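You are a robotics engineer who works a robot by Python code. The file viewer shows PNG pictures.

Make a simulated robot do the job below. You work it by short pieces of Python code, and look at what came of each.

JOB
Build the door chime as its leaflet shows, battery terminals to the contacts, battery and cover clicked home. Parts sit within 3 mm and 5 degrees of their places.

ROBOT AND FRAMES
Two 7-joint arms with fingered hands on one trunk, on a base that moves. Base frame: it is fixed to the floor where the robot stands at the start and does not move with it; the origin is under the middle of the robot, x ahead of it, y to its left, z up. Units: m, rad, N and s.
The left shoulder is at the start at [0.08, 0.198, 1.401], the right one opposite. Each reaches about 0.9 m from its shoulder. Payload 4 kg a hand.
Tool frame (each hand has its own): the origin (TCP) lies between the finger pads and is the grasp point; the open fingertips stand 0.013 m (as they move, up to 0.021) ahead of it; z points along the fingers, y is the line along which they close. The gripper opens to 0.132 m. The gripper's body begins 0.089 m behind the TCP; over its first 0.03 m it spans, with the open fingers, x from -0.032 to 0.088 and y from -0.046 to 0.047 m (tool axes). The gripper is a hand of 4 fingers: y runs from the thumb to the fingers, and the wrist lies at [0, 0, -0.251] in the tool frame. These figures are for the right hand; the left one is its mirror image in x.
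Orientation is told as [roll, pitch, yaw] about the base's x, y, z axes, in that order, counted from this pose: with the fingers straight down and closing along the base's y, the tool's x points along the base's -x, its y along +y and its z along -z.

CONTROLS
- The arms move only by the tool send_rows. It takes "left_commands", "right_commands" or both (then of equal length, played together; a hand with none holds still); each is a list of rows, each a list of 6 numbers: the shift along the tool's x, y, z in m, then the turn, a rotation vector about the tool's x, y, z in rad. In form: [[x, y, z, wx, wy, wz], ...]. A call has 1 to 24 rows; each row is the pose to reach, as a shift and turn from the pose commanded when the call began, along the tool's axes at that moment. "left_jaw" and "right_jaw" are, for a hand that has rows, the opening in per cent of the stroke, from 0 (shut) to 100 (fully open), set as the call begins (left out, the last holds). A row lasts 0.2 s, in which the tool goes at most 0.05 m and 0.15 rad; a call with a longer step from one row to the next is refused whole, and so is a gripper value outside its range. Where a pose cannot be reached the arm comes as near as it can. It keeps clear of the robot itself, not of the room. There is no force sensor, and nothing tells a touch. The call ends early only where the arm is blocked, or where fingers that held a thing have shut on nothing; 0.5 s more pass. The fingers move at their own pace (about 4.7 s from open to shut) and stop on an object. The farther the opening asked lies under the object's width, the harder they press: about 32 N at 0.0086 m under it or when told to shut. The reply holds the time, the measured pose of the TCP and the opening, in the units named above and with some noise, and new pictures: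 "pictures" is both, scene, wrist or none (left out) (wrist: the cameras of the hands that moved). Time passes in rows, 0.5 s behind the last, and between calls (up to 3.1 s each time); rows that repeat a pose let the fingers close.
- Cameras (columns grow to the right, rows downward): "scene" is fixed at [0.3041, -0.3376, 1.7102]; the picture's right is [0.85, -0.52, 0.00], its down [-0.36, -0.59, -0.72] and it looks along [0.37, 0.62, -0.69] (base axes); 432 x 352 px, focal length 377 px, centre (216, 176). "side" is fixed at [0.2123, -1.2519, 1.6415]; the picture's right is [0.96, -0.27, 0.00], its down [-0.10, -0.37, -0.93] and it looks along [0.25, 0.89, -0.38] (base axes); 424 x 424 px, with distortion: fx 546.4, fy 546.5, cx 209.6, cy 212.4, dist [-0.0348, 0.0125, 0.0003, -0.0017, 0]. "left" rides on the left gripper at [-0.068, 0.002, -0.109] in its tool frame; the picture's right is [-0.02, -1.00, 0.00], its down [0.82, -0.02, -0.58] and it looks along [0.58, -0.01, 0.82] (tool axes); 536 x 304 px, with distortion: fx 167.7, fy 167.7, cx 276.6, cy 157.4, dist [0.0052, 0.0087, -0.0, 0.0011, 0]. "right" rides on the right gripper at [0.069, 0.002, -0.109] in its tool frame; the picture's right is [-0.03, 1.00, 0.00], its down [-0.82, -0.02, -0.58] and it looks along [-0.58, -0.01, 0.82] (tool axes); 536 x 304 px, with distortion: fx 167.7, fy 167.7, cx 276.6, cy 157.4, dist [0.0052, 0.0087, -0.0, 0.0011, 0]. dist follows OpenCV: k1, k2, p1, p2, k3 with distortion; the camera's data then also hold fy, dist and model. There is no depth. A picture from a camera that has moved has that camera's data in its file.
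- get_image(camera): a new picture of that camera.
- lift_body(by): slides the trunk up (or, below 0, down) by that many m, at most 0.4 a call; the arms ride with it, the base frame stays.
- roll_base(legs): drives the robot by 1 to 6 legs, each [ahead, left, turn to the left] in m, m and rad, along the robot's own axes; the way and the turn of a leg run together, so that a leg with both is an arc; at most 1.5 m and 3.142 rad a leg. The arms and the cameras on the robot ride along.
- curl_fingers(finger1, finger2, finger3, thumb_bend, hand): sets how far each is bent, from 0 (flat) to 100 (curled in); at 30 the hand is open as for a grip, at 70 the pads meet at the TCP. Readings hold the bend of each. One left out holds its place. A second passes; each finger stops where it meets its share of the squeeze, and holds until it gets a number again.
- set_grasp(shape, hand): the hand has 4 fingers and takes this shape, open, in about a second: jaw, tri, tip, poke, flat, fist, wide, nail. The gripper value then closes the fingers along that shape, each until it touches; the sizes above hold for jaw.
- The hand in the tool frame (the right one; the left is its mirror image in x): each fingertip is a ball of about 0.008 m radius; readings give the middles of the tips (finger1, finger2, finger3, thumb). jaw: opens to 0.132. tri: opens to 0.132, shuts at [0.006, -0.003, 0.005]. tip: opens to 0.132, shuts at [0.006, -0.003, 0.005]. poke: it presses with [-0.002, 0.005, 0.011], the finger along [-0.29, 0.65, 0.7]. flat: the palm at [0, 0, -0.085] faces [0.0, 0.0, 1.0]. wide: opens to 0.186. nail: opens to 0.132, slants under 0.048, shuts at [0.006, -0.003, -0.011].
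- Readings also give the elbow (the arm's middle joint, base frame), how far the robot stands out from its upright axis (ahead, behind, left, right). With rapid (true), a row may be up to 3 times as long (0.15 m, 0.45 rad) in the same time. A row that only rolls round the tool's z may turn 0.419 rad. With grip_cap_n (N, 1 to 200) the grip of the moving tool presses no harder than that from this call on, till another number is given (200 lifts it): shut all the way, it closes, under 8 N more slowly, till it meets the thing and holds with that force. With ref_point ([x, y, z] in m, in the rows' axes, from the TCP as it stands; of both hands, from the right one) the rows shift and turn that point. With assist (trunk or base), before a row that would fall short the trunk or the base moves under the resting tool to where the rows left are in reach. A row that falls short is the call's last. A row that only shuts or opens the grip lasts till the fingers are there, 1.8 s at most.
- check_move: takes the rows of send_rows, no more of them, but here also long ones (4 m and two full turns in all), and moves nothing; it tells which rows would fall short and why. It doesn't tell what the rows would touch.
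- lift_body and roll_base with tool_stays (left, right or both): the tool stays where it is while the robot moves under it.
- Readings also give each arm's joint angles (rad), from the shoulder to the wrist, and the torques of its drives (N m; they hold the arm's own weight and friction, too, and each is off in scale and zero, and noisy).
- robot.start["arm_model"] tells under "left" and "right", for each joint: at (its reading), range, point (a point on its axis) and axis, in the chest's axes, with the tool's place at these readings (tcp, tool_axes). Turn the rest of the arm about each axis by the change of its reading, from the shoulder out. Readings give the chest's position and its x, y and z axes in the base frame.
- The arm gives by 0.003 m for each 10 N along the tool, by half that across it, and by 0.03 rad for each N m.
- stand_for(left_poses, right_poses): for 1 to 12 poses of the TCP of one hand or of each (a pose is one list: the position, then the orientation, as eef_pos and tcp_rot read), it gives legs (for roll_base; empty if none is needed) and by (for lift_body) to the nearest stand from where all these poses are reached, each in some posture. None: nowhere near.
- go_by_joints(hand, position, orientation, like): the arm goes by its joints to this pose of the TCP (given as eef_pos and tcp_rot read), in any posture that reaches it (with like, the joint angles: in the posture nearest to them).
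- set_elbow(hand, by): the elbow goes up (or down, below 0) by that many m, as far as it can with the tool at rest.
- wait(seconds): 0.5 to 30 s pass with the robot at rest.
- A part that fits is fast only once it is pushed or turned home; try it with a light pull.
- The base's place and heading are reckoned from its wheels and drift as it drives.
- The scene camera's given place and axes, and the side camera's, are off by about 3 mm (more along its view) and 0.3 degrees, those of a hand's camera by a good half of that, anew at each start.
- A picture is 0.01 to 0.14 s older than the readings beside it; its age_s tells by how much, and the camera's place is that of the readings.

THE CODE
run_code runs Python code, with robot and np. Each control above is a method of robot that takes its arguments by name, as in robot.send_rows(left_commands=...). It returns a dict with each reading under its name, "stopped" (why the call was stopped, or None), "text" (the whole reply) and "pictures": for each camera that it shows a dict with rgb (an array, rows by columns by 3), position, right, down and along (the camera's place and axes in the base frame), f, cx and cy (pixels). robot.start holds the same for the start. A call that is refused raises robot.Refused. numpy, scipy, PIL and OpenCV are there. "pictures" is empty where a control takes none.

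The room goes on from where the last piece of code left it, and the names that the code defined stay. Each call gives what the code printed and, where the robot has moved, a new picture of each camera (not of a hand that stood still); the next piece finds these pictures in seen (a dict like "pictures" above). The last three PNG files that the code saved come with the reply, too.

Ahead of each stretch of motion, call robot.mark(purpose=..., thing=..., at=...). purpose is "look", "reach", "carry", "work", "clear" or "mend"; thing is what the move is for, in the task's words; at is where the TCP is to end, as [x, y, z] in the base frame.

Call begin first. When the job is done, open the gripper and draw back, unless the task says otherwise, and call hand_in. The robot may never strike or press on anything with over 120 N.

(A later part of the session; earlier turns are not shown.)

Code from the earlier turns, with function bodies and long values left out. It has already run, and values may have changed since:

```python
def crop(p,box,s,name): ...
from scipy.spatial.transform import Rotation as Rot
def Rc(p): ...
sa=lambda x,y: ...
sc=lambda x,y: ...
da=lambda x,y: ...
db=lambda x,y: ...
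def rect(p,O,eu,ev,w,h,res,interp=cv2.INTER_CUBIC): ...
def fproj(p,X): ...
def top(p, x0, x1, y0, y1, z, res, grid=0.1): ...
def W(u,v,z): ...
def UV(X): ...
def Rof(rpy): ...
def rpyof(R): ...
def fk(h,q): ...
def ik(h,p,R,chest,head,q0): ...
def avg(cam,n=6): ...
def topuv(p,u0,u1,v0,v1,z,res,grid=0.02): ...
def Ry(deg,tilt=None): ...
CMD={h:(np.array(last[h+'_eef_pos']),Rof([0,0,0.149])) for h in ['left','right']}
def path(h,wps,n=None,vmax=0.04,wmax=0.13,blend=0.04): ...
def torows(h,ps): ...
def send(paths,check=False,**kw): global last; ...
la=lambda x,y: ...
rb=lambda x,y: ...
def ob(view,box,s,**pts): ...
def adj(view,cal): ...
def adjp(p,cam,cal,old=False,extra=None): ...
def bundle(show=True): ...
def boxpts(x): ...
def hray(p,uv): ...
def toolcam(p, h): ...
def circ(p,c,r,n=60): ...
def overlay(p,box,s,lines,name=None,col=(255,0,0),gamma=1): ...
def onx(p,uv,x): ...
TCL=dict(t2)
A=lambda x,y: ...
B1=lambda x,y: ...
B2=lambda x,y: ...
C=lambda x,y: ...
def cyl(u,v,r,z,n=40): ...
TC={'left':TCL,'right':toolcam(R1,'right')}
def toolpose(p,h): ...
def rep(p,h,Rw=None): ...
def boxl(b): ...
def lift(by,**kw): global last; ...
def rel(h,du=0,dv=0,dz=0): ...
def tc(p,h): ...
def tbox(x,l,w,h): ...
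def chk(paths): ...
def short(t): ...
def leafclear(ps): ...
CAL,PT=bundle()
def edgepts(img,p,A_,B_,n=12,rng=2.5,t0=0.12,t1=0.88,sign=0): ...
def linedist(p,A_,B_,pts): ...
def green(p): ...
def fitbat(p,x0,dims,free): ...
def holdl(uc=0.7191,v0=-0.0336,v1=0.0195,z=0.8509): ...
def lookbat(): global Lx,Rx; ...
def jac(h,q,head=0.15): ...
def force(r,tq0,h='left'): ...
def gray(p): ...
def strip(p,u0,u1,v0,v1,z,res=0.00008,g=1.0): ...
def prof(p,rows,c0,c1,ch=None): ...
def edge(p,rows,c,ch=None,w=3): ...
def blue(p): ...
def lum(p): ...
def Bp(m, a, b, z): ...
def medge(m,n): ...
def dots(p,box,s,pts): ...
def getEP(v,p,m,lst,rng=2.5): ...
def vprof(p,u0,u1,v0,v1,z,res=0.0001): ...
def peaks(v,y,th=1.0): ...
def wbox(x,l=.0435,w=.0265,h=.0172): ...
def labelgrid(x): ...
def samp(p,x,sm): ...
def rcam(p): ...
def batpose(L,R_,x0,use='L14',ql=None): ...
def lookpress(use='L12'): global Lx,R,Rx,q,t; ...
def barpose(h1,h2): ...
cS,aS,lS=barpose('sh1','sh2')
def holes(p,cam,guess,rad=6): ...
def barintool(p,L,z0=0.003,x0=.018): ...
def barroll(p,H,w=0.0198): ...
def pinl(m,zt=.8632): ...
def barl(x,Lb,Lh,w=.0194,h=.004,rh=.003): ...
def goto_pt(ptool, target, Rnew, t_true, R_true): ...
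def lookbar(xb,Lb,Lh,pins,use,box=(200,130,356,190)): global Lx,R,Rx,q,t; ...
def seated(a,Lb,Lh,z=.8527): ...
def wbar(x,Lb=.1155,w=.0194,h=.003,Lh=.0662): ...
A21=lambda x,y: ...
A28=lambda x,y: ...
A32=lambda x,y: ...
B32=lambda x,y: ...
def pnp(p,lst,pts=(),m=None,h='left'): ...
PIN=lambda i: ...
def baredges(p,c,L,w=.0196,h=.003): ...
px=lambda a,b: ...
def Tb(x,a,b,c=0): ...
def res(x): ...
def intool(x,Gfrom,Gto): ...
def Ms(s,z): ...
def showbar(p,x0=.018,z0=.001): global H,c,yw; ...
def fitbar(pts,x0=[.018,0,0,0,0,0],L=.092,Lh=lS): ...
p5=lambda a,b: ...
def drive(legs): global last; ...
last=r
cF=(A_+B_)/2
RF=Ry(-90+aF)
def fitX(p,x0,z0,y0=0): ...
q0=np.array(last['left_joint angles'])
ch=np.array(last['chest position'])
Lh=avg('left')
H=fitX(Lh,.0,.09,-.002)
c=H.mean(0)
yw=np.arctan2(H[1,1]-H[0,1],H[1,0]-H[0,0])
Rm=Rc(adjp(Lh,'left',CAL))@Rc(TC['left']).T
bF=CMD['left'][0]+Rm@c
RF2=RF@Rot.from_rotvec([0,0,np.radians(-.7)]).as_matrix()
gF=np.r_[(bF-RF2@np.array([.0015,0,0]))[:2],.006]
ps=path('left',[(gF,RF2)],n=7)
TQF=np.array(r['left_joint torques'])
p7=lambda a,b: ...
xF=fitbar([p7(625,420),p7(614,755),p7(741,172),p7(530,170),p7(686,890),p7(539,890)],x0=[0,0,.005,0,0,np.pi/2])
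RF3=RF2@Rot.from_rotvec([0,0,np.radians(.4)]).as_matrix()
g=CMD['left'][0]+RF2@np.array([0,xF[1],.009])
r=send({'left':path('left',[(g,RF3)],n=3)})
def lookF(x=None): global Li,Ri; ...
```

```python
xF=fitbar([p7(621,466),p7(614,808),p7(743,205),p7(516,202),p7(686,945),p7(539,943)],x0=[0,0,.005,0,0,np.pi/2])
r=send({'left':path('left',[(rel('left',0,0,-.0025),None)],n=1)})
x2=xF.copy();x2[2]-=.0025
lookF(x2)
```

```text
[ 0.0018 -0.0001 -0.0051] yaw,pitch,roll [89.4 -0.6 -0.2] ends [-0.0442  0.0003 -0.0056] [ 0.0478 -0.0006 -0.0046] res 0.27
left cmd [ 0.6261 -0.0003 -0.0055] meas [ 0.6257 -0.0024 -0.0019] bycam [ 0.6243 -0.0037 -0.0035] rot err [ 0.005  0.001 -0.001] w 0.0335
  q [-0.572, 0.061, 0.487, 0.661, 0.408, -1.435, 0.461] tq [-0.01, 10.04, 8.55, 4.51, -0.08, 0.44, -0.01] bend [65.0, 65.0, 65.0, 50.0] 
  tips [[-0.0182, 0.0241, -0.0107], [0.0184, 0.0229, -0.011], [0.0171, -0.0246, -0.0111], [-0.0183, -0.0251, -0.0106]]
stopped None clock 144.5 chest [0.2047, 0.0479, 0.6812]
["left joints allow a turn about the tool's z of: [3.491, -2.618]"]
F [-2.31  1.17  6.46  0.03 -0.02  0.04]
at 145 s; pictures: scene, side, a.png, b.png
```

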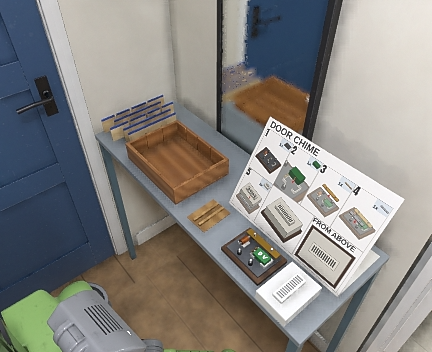

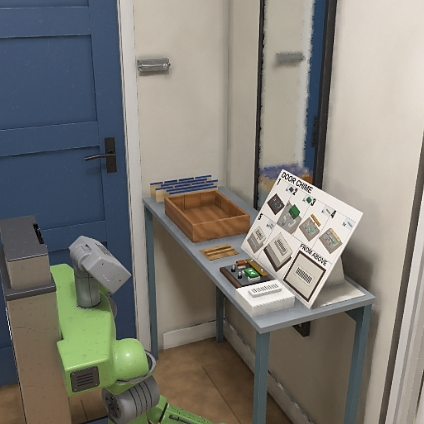

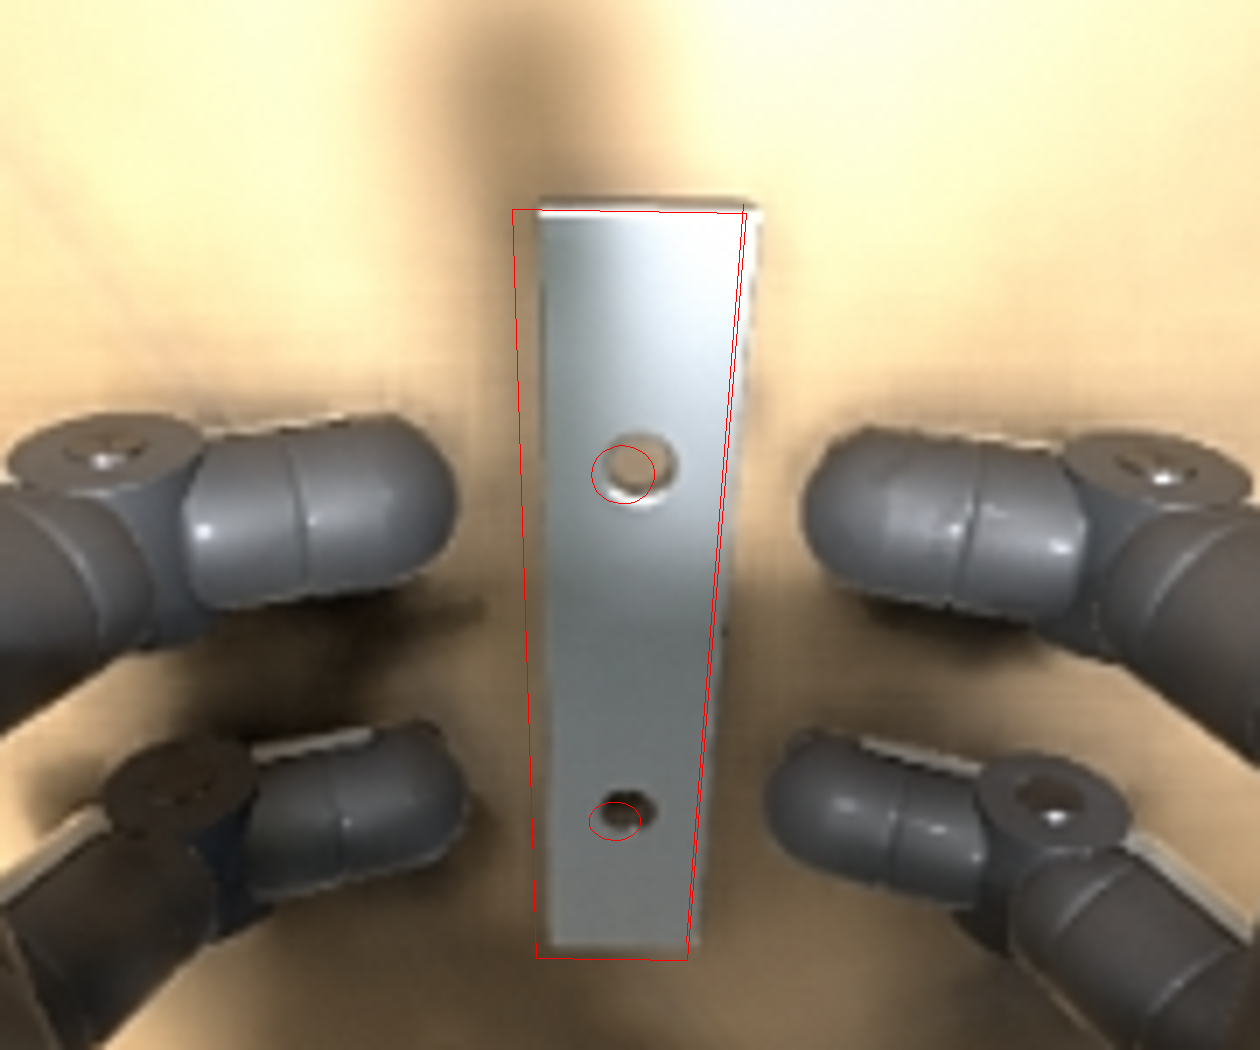

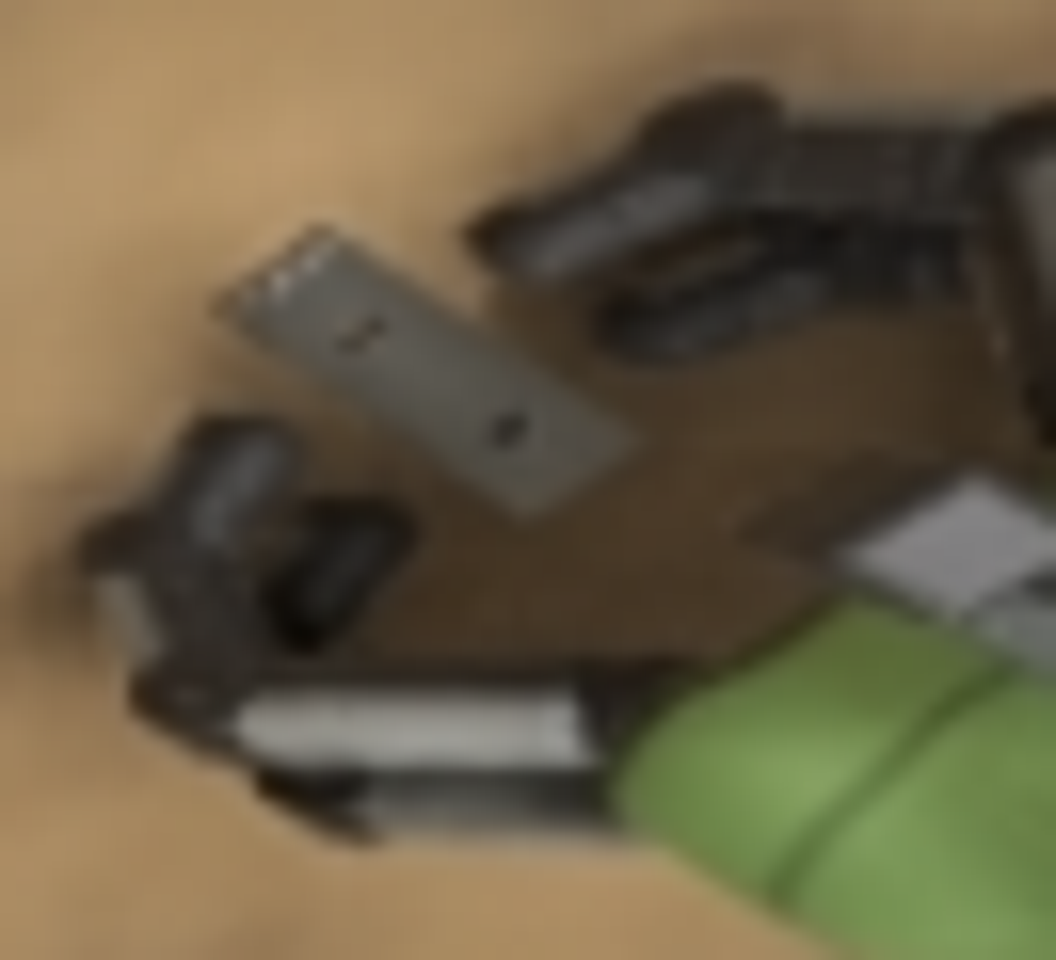

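```python
r=send({'left':[(rel('left',0,0,.0007),RF3)]*4},left_jaw=0,grip_cap_n=5)
lookF()
```

```text
left cmd [ 0.6261 -0.0003 -0.0048] meas [ 0.6266 -0.0021 -0.0028] bycam [ 0.6247 -0.0024 -0.0024] rot err [ 0.003 -0.    -0.   ] w 0.0154
  q [-0.572, 0.063, 0.485, 0.661, 0.408, -1.433, 0.461] tq [0.01, 8.99, 8.58, 4.51, -0.02, 0.0, 0.01] bend [72.0, 72.0, 71.0, 55.0] 
  tips [[-0.0175, 0.014, -0.0111], [0.0178, 0.0151, -0.0113], [0.0184, -0.0149, -0.0112], [-0.0186, -0.0159, -0.0114]]
stopped None clock 146.5 chest [0.2047, 0.0479, 0.6811]
["left joints allow a turn about the tool's z of: [3.491, -2.618]"]
F [-0.09 -0.05  3.46  0.07  0.01  0.02]
at 147 s; pictures: scene, left, side, a.png, b.png
```

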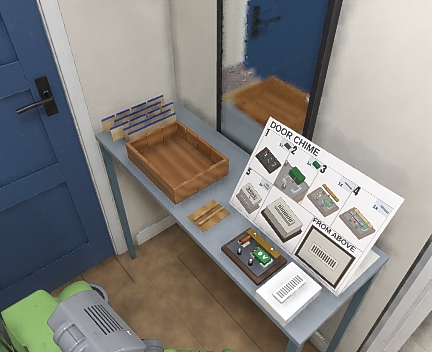

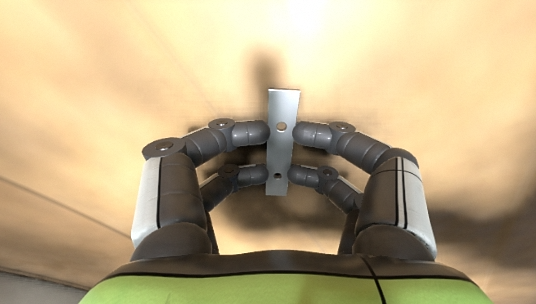

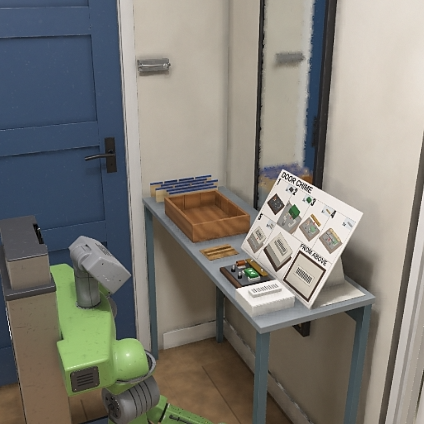

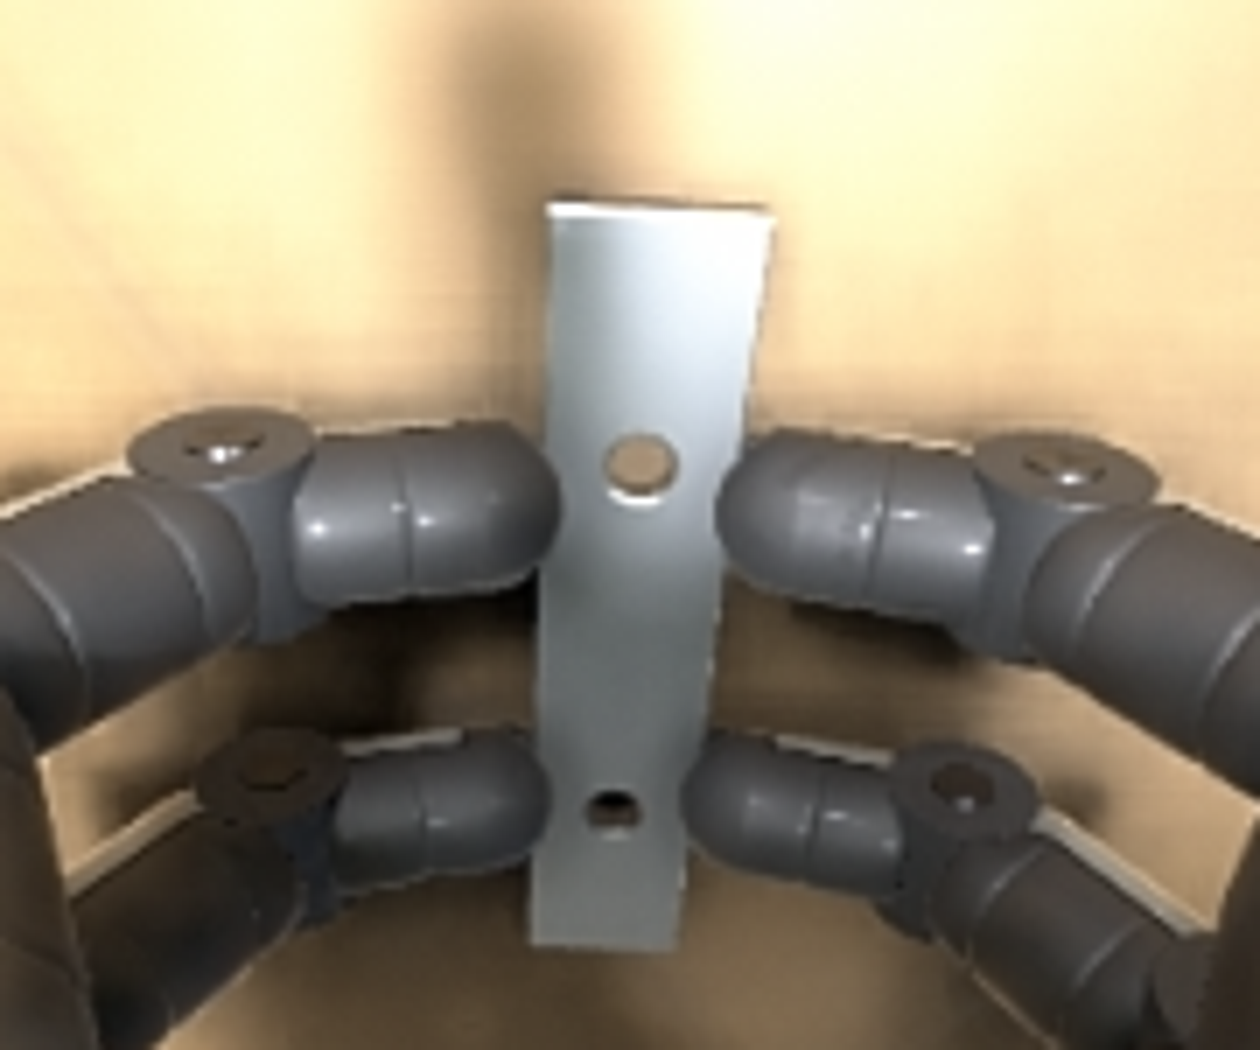

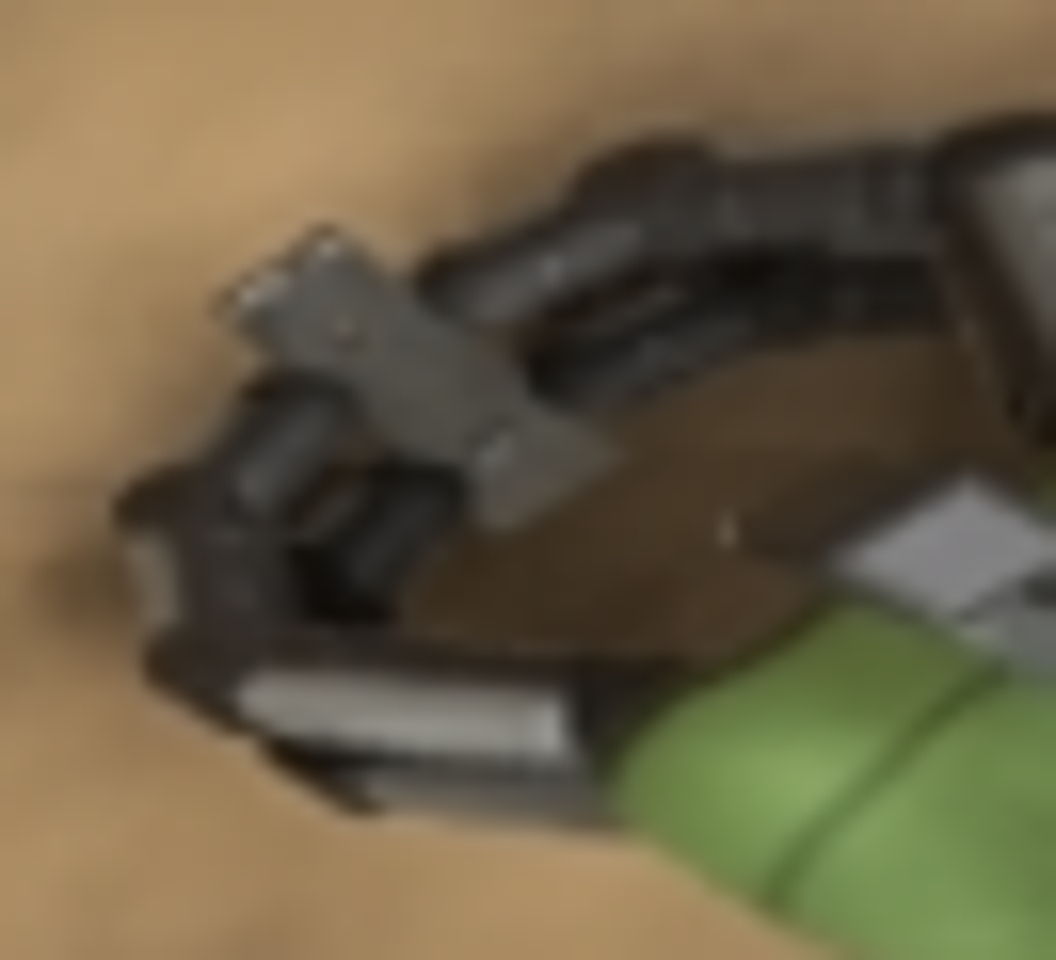

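```python
r=send({'left':[(rel('left',0,0,z),RF3) for z in (.004,.011,.019,.025)]})
lookF()
```

```text
left cmd [ 0.6261 -0.0003  0.0202] meas [0.6239 0.0006 0.0224] bycam [0.6241 0.0001 0.0215] rot err [ 0.004  0.002 -0.   ] w 0.0145
  q [-0.569, -0.026, 0.588, 0.731, 0.45, -1.541, 0.497] tq [0.32, 10.92, 10.17, 5.62, 0.01, 0.0, 0.06] bend [72.0, 72.0, 71.0, 55.0] 
  tips [[-0.0173, 0.0127, -0.0109], [0.0184, 0.014, -0.0119], [0.0184, -0.0149, -0.0112], [-0.0186, -0.0159, -0.0114]]
stopped None clock 147.8 chest [0.2049, 0.0479, 0.681]
["left joints allow a turn about the tool's z of: [3.491, -2.443]"]
F [-0.1  -0.21 -0.91  0.1  -0.03 -0.03]
at 148 s; pictures: scene, left, side, a.png, b.png
```

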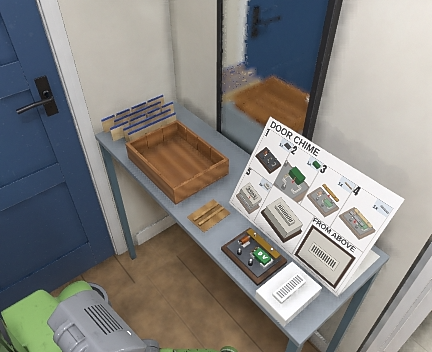

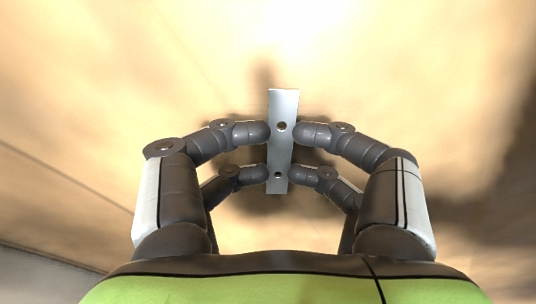

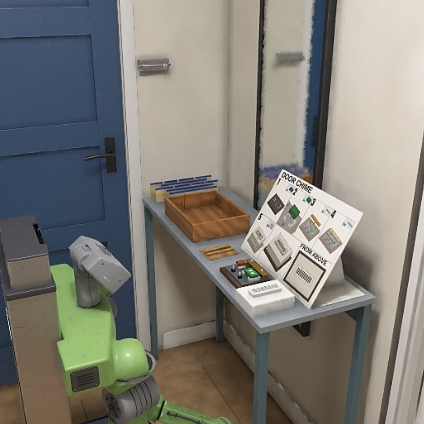

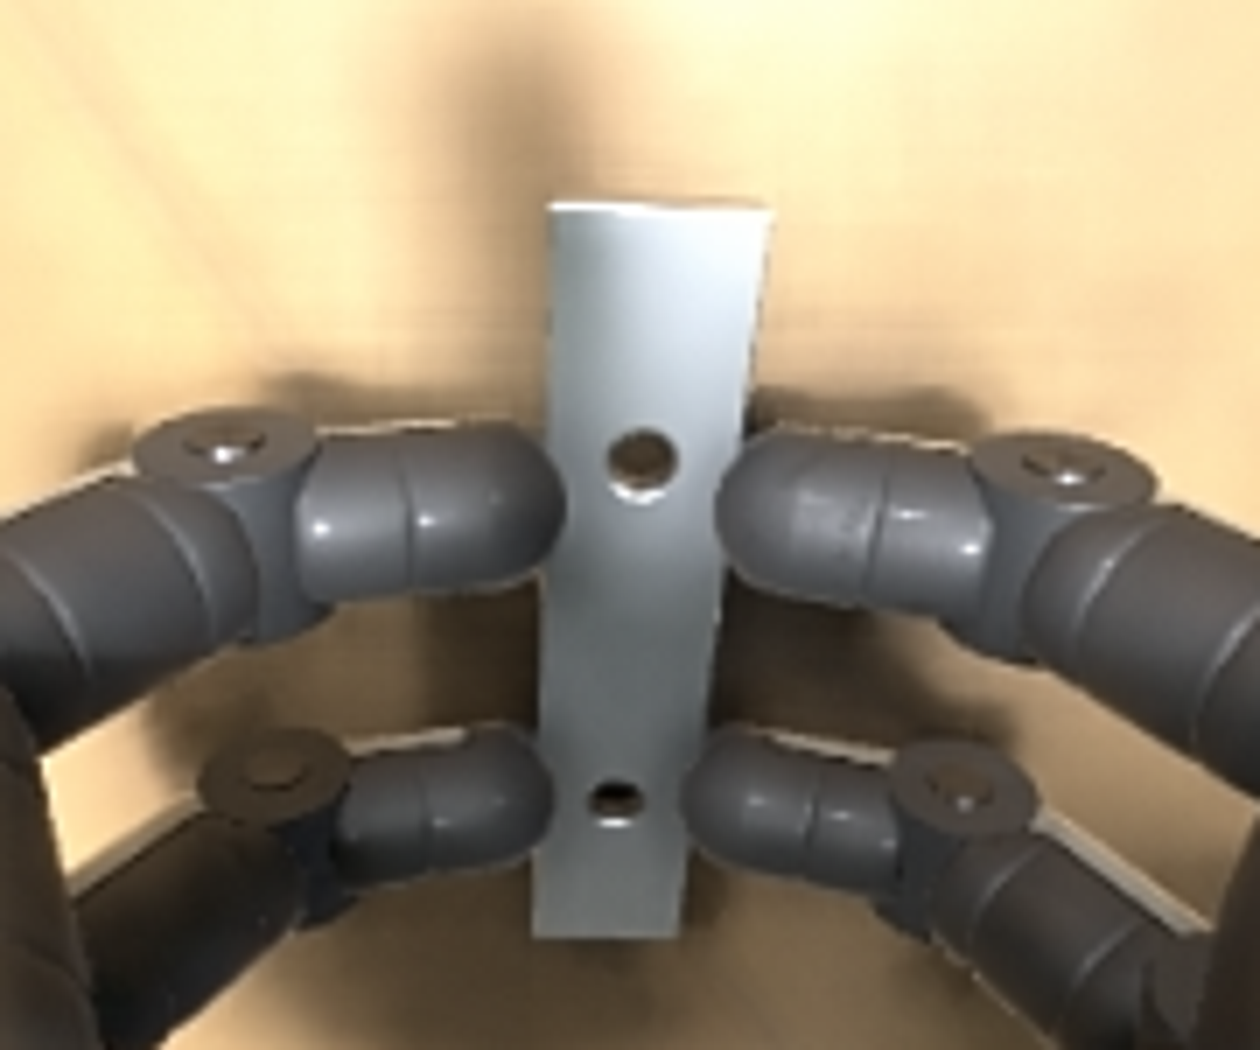

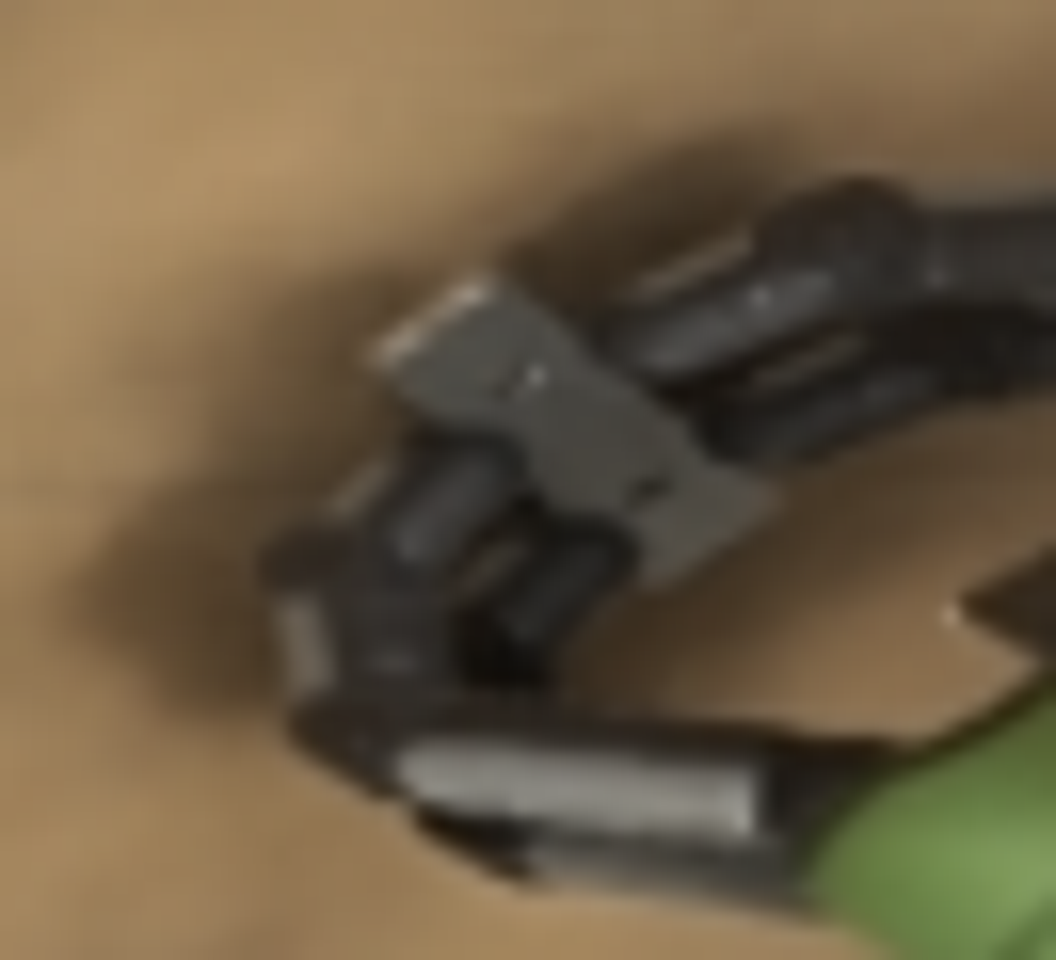

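```python
xN=fitbar([p7(643,464),p7(615,804),p7(775,210),p7(547,204),p7(679,940),p7(532,938)],x0=[0,0,-.005,0,0,np.pi/2]);LN0=Li
def ends(p):
    im=lum(p);out=[]
    for (x0,x1,y0,y1) in [(268,285,186,201),(271,297,83,96)]:
        ch=(p['rgb'][y0:y1,x0:x1,2].astype(float)/(p['rgb'][y0:y1,x0:x1,0]+1.)).mean(1);d=np.abs(np.diff(ch));k=d.argmax();w=d[max(k-1,0):k+2]
        out.append(round(y0+.5+(w*np.arange(max(k-1,0),max(k-1,0)+len(w))).sum()/w.sum(),2))
    print('far,near end rows',out)
ends(Li)
r=send({'left':path('left',[(rel('left',0,0,.10),None)],vmax=.02)})
lookF(xN);ends(Li)
```

```text
[ 0.002  -0.0011 -0.0045] yaw,pitch,roll [91.7 -1.2  2.8] ends [-0.044  -0.0025 -0.0054] [ 0.048   0.0002 -0.0036] res 0.28
far,near end rows [np.float64(193.67), np.float64(88.67)]
left cmd [ 0.6261 -0.0003  0.1202] meas [ 0.6247 -0.0018  0.1207] bycam [ 0.6242 -0.0022  0.1213] rot err [ 0.004  0.002 -0.   ] w 0.0144
  q [-0.572, -0.227, 0.908, 0.885, 0.611, -1.904, 0.661] tq [-0.16, 10.06, 11.47, 6.29, 0.15, -0.09, 0.06] bend [72.0, 72.0, 71.0, 55.0] 
  tips [[-0.0173, 0.0127, -0.0109], [0.0184, 0.014, -0.0119], [0.0184, -0.0149, -0.0112], [-0.0186, -0.0159, -0.0114]]
stopped None clock 149.7 chest [0.2048, 0.0479, 0.681]
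["left joints allow a turn about the tool's z of: [3.665, -2.443]"]
F [ 1.57 -0.34 -3.74  0.12  0.07 -0.03]
far,near end rows [np.float64(192.32), np.float64(88.6)]
at 150 s; pictures: scene, left, side, a.png, b.png
```

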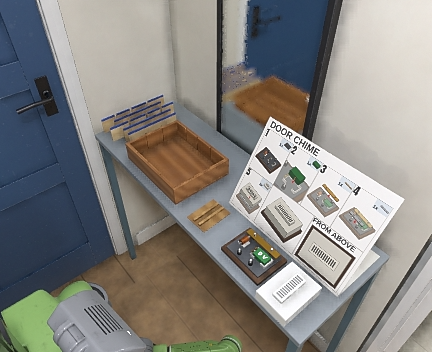

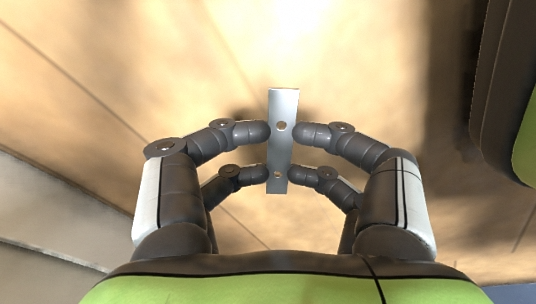

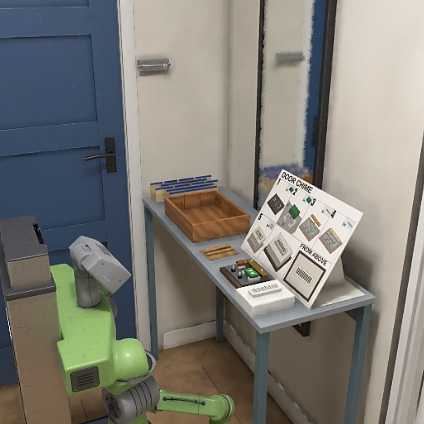

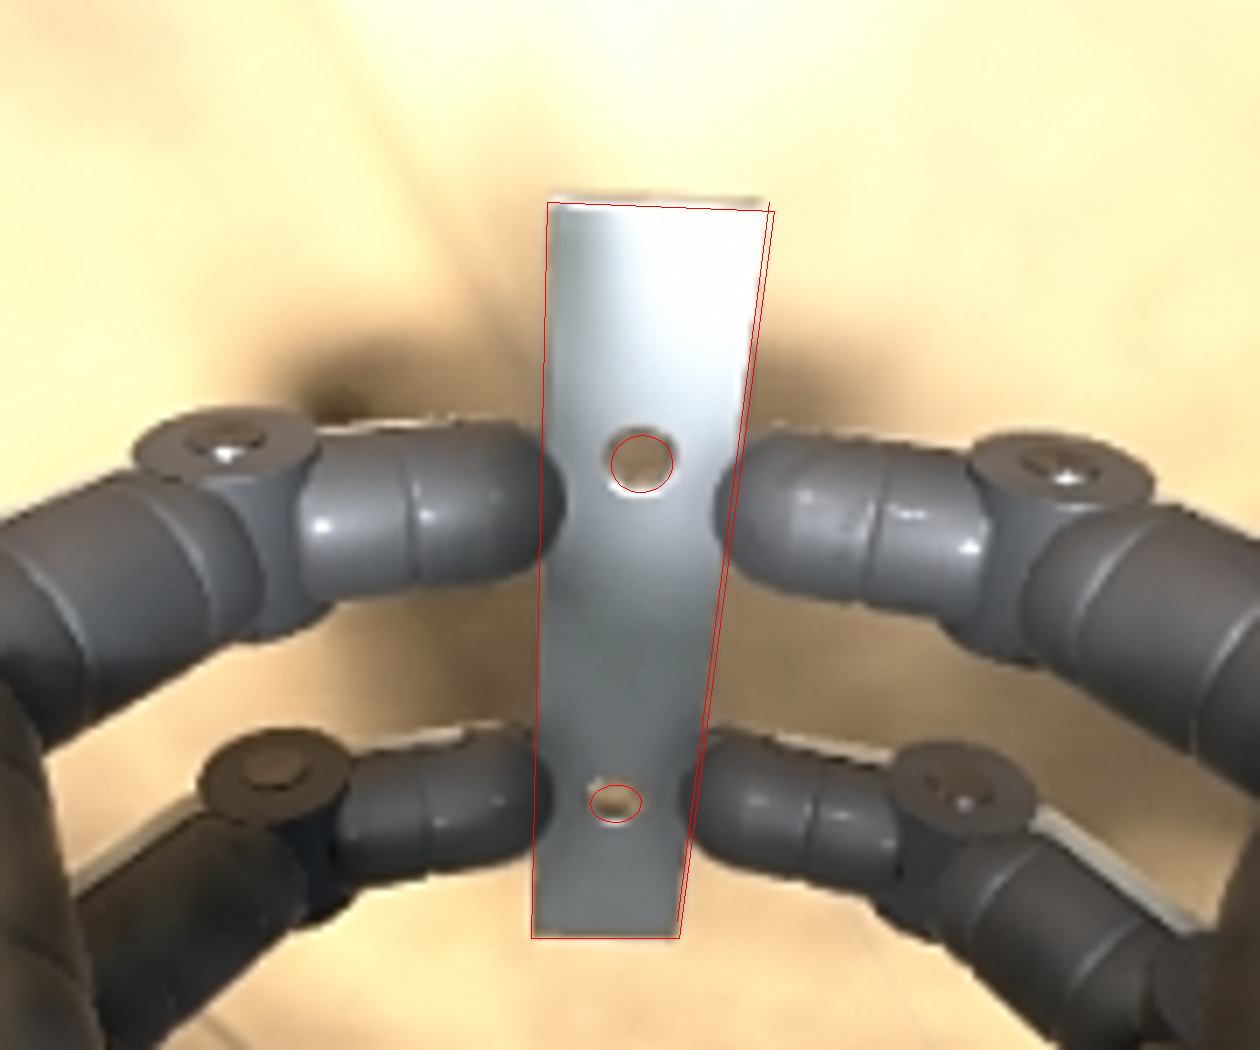

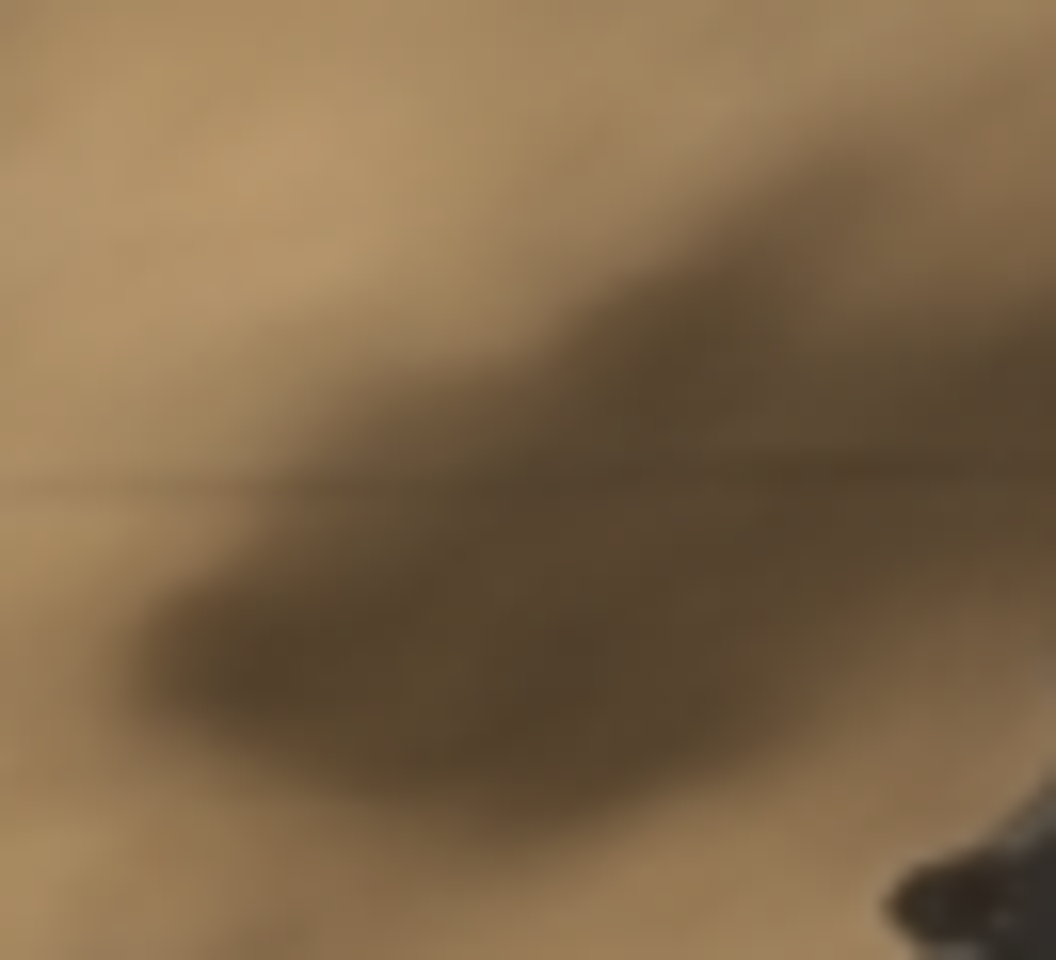

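```python
r=lift(.25);print(r['left_fingertips'])
Li=avg('left');overlay(TCL|{'rgb':Li['rgb']},(190,60,370,210),7,barl(xN,.092,lS,h=.003),'a.png');
```

```text
lift None [0.204, 0.047, 0.9312] [ 0.6246 -0.0029  0.3698] [ 0.4423 -0.5901  0.5997] [0.27, 8.74, 11.33, 6.05, -0.09, 0.04, -0.01] 153.8
[[-0.0186, 0.0141, -0.0101], [0.0184, 0.014, -0.0119], [0.0184, -0.0149, -0.0112], [-0.0186, -0.0159, -0.0114]]
at 154 s; pictures: scene, right, left, side, a.png
```

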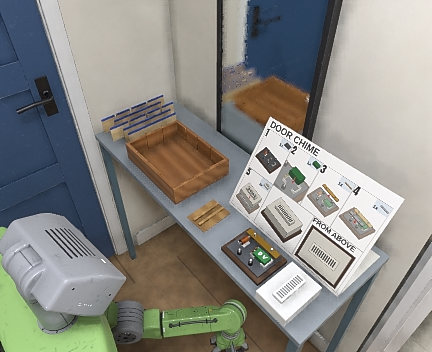

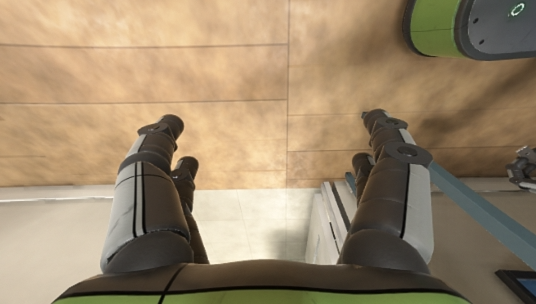

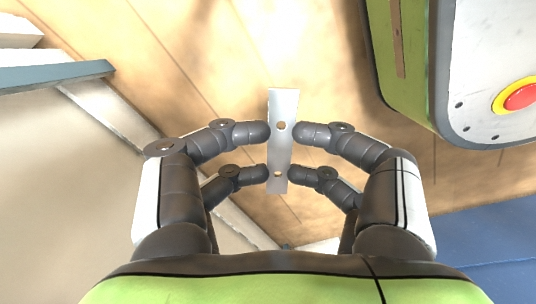

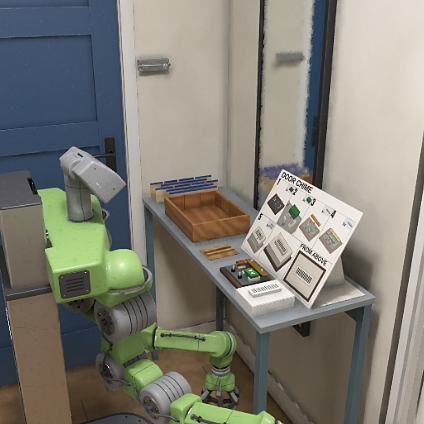

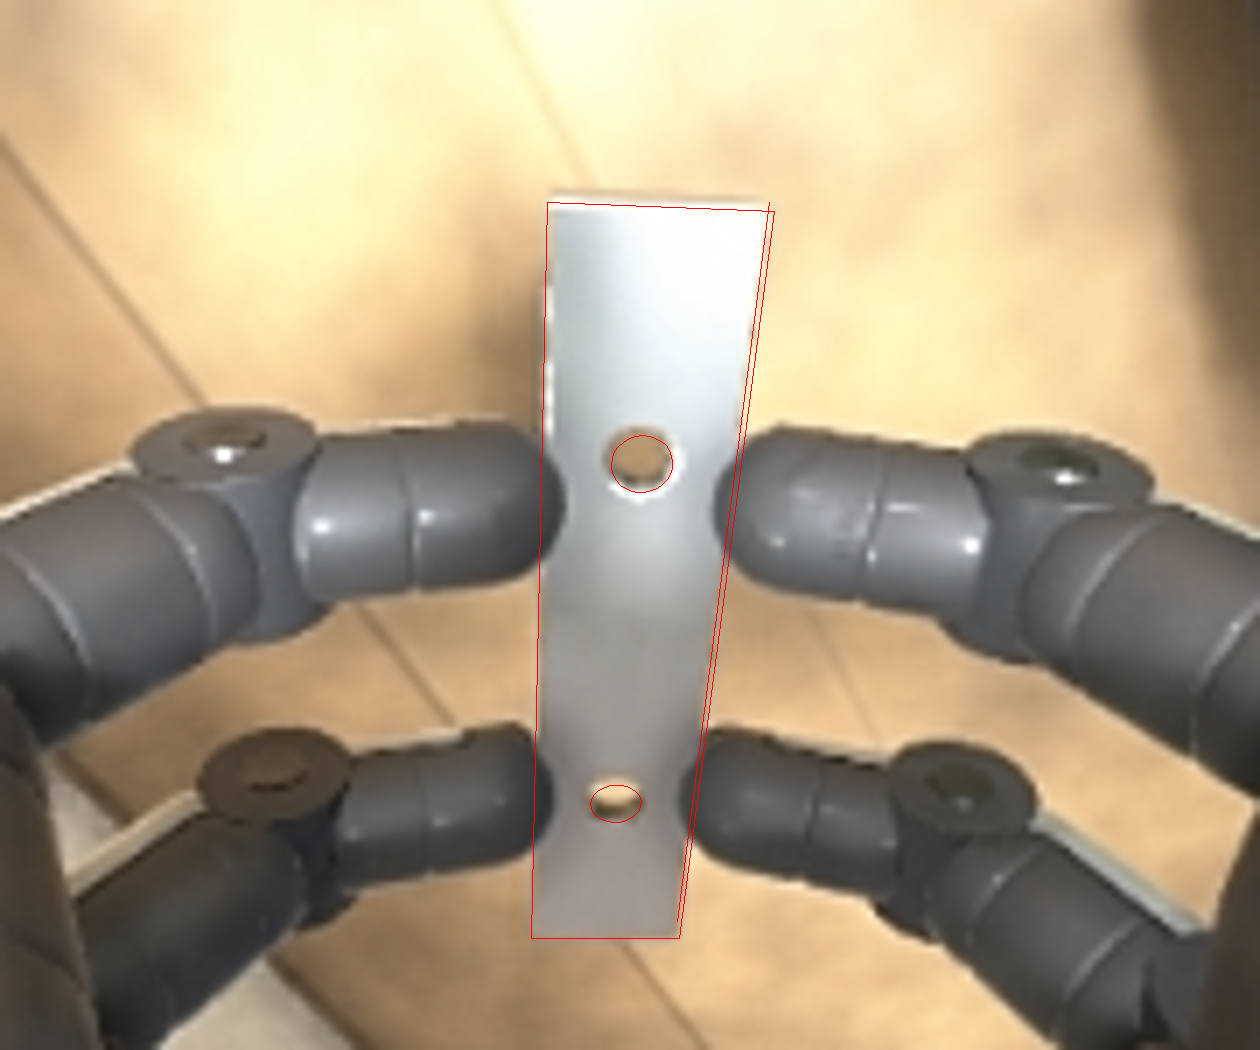

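```python
q0=np.array([-0.6,-0.3,1.2,1.0,0.85,-2.3,1.2]);ch=np.array(last['chest position'])
for cz in (1.33,1.28):
    for nm,p_,R_ in [('carry',W(.48,.0,.92),Ry(-90)),('pins',W(.6855,.02,.856),Ry(-90)),('cover',W(.703,-.122,.86),Ry(-180)),('cover0',W(.703,-.122,.86),Ry(0)),('coverup',W(.703,-.122,.93),Ry(-180)),('set',W(.72,.02,.87),Ry(-90))]:
        qq,e,pts=ik('left',p_,R_,np.r_[ch[:2],cz],.146,q0);print(cz,nm,qq.round(2),round(e,4),'elbow',UV(pts[3]),UV(pts[4]))
```

```text
1.33 carry [-0.84 -0.94  1.51  1.32  0.93 -2.42  1.77] 0.0 elbow [0.2786 0.2236 1.1095] [0.3482 0.1463 1.106 ]
1.33 pins [-0.45 -0.11  1.02  0.85  0.77 -2.18  1.22] 0.0 elbow [0.4098 0.154  1.088 ] [0.5019 0.1092 1.0701]
1.33 cover [-0.68  0.41  0.58  0.7   0.7  -2.07 -0.19] 0.0 elbow [0.464  0.071  1.1133] [0.5425 0.0075 1.0883]
1.33 cover0 [-0.68  0.36  0.8   0.44  0.64 -1.95  2.89] 0.0 elbow [0.4649 0.0703 1.1386] [0.5416 0.0083 1.1054]
1.33 coverup [-0.68  0.39  0.71  0.75  0.88 -2.35 -0.02] 0.0 elbow [0.4672 0.0685 1.1313] [0.5479 0.0032 1.1238]
1.33 set [-0.42  0.04  0.95  0.76  0.77 -2.19  1.19] 0.0 elbow [0.4402 0.1451 1.1008] [0.5338 0.1032 1.0833]
1.28 carry [-0.84 -0.96  1.64  1.33  1.13 -2.68  1.97] 0.0 elbow [0.2846 0.217  1.0758] [0.354  0.1399 1.0841]
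1.28 pins [-0.45 -0.14  1.17  0.82  0.87 -2.35  1.33] 0.0 elbow [0.4128 0.1525 1.0581] [0.5061 0.1072 1.0503]
1.28 cover [-0.68  0.39  0.67  0.74  0.82 -2.27 -0.07] 0.0 elbow [0.4656 0.0697 1.0753] [0.546  0.0048 1.0629]
1.28 cover0 [-0.68  0.33  0.96  0.41  0.71 -2.09  2.96] 0.0 elbow [0.464  0.071  1.1094] [0.5428 0.0074 1.0857]
1.28 coverup [-0.68  0.41  0.8   0.74  1.03 -2.55  0.14] 0.0 elbow [0.4723 0.0643 1.1008] [ 0.5532 -0.0011  1.1038]
1.28 set [-0.42  0.02  1.1   0.73  0.88 -2.35  1.3 ] 0.0 elbow [0.4433 0.1437 1.0713] [0.538  0.1013 1.0637]
at 154 s; pictures: none, as the robot has not moved
```

```python
RI=Ry(-90+1.5)
ps=path('left',[(W(.50,0,.385),Ry(-106)),(W(.485,0,.525),RI)],vmax=.028,blend=.035)
print(len(ps),chk({'left':ps}))
r=send({'left':ps});print(r['stands out'])
Li=avg('left');overlay(TCL|{'rgb':Li['rgb']},(190,60,370,210),7,barl(xN,.092,lS,h=.003),'a.png');
```

```text
12 every row is in reach
left cmd [ 0.485 -0.     0.525] meas [ 0.4832 -0.0023  0.5272] bycam [ 0.4834 -0.0027  0.5271] rot err [-0.     0.002 -0.003] w 0.0144
  q [-0.836, -0.909, 1.504, 1.316, 0.956, -2.461, 1.815] tq [0.01, 3.27, 10.71, 6.57, -0.06, 0.06, -0.04] bend [72.0, 72.0, 71.0, 55.0] 
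  tips [[-0.0186, 0.0141, -0.0101], [0.0184, 0.014, -0.0119], [0.0184, -0.0149, -0.0112], [-0.0186, -0.0159, -0.0114]]
stopped None clock 157.2 chest [0.2031, 0.047, 0.9323]
["left joints allow a turn about the tool's z of: [5.061, -1.222]"]
[0.343, 0.275, 0.38, 0.691]
at 157 s; pictures: scene, left, side, a.png
```

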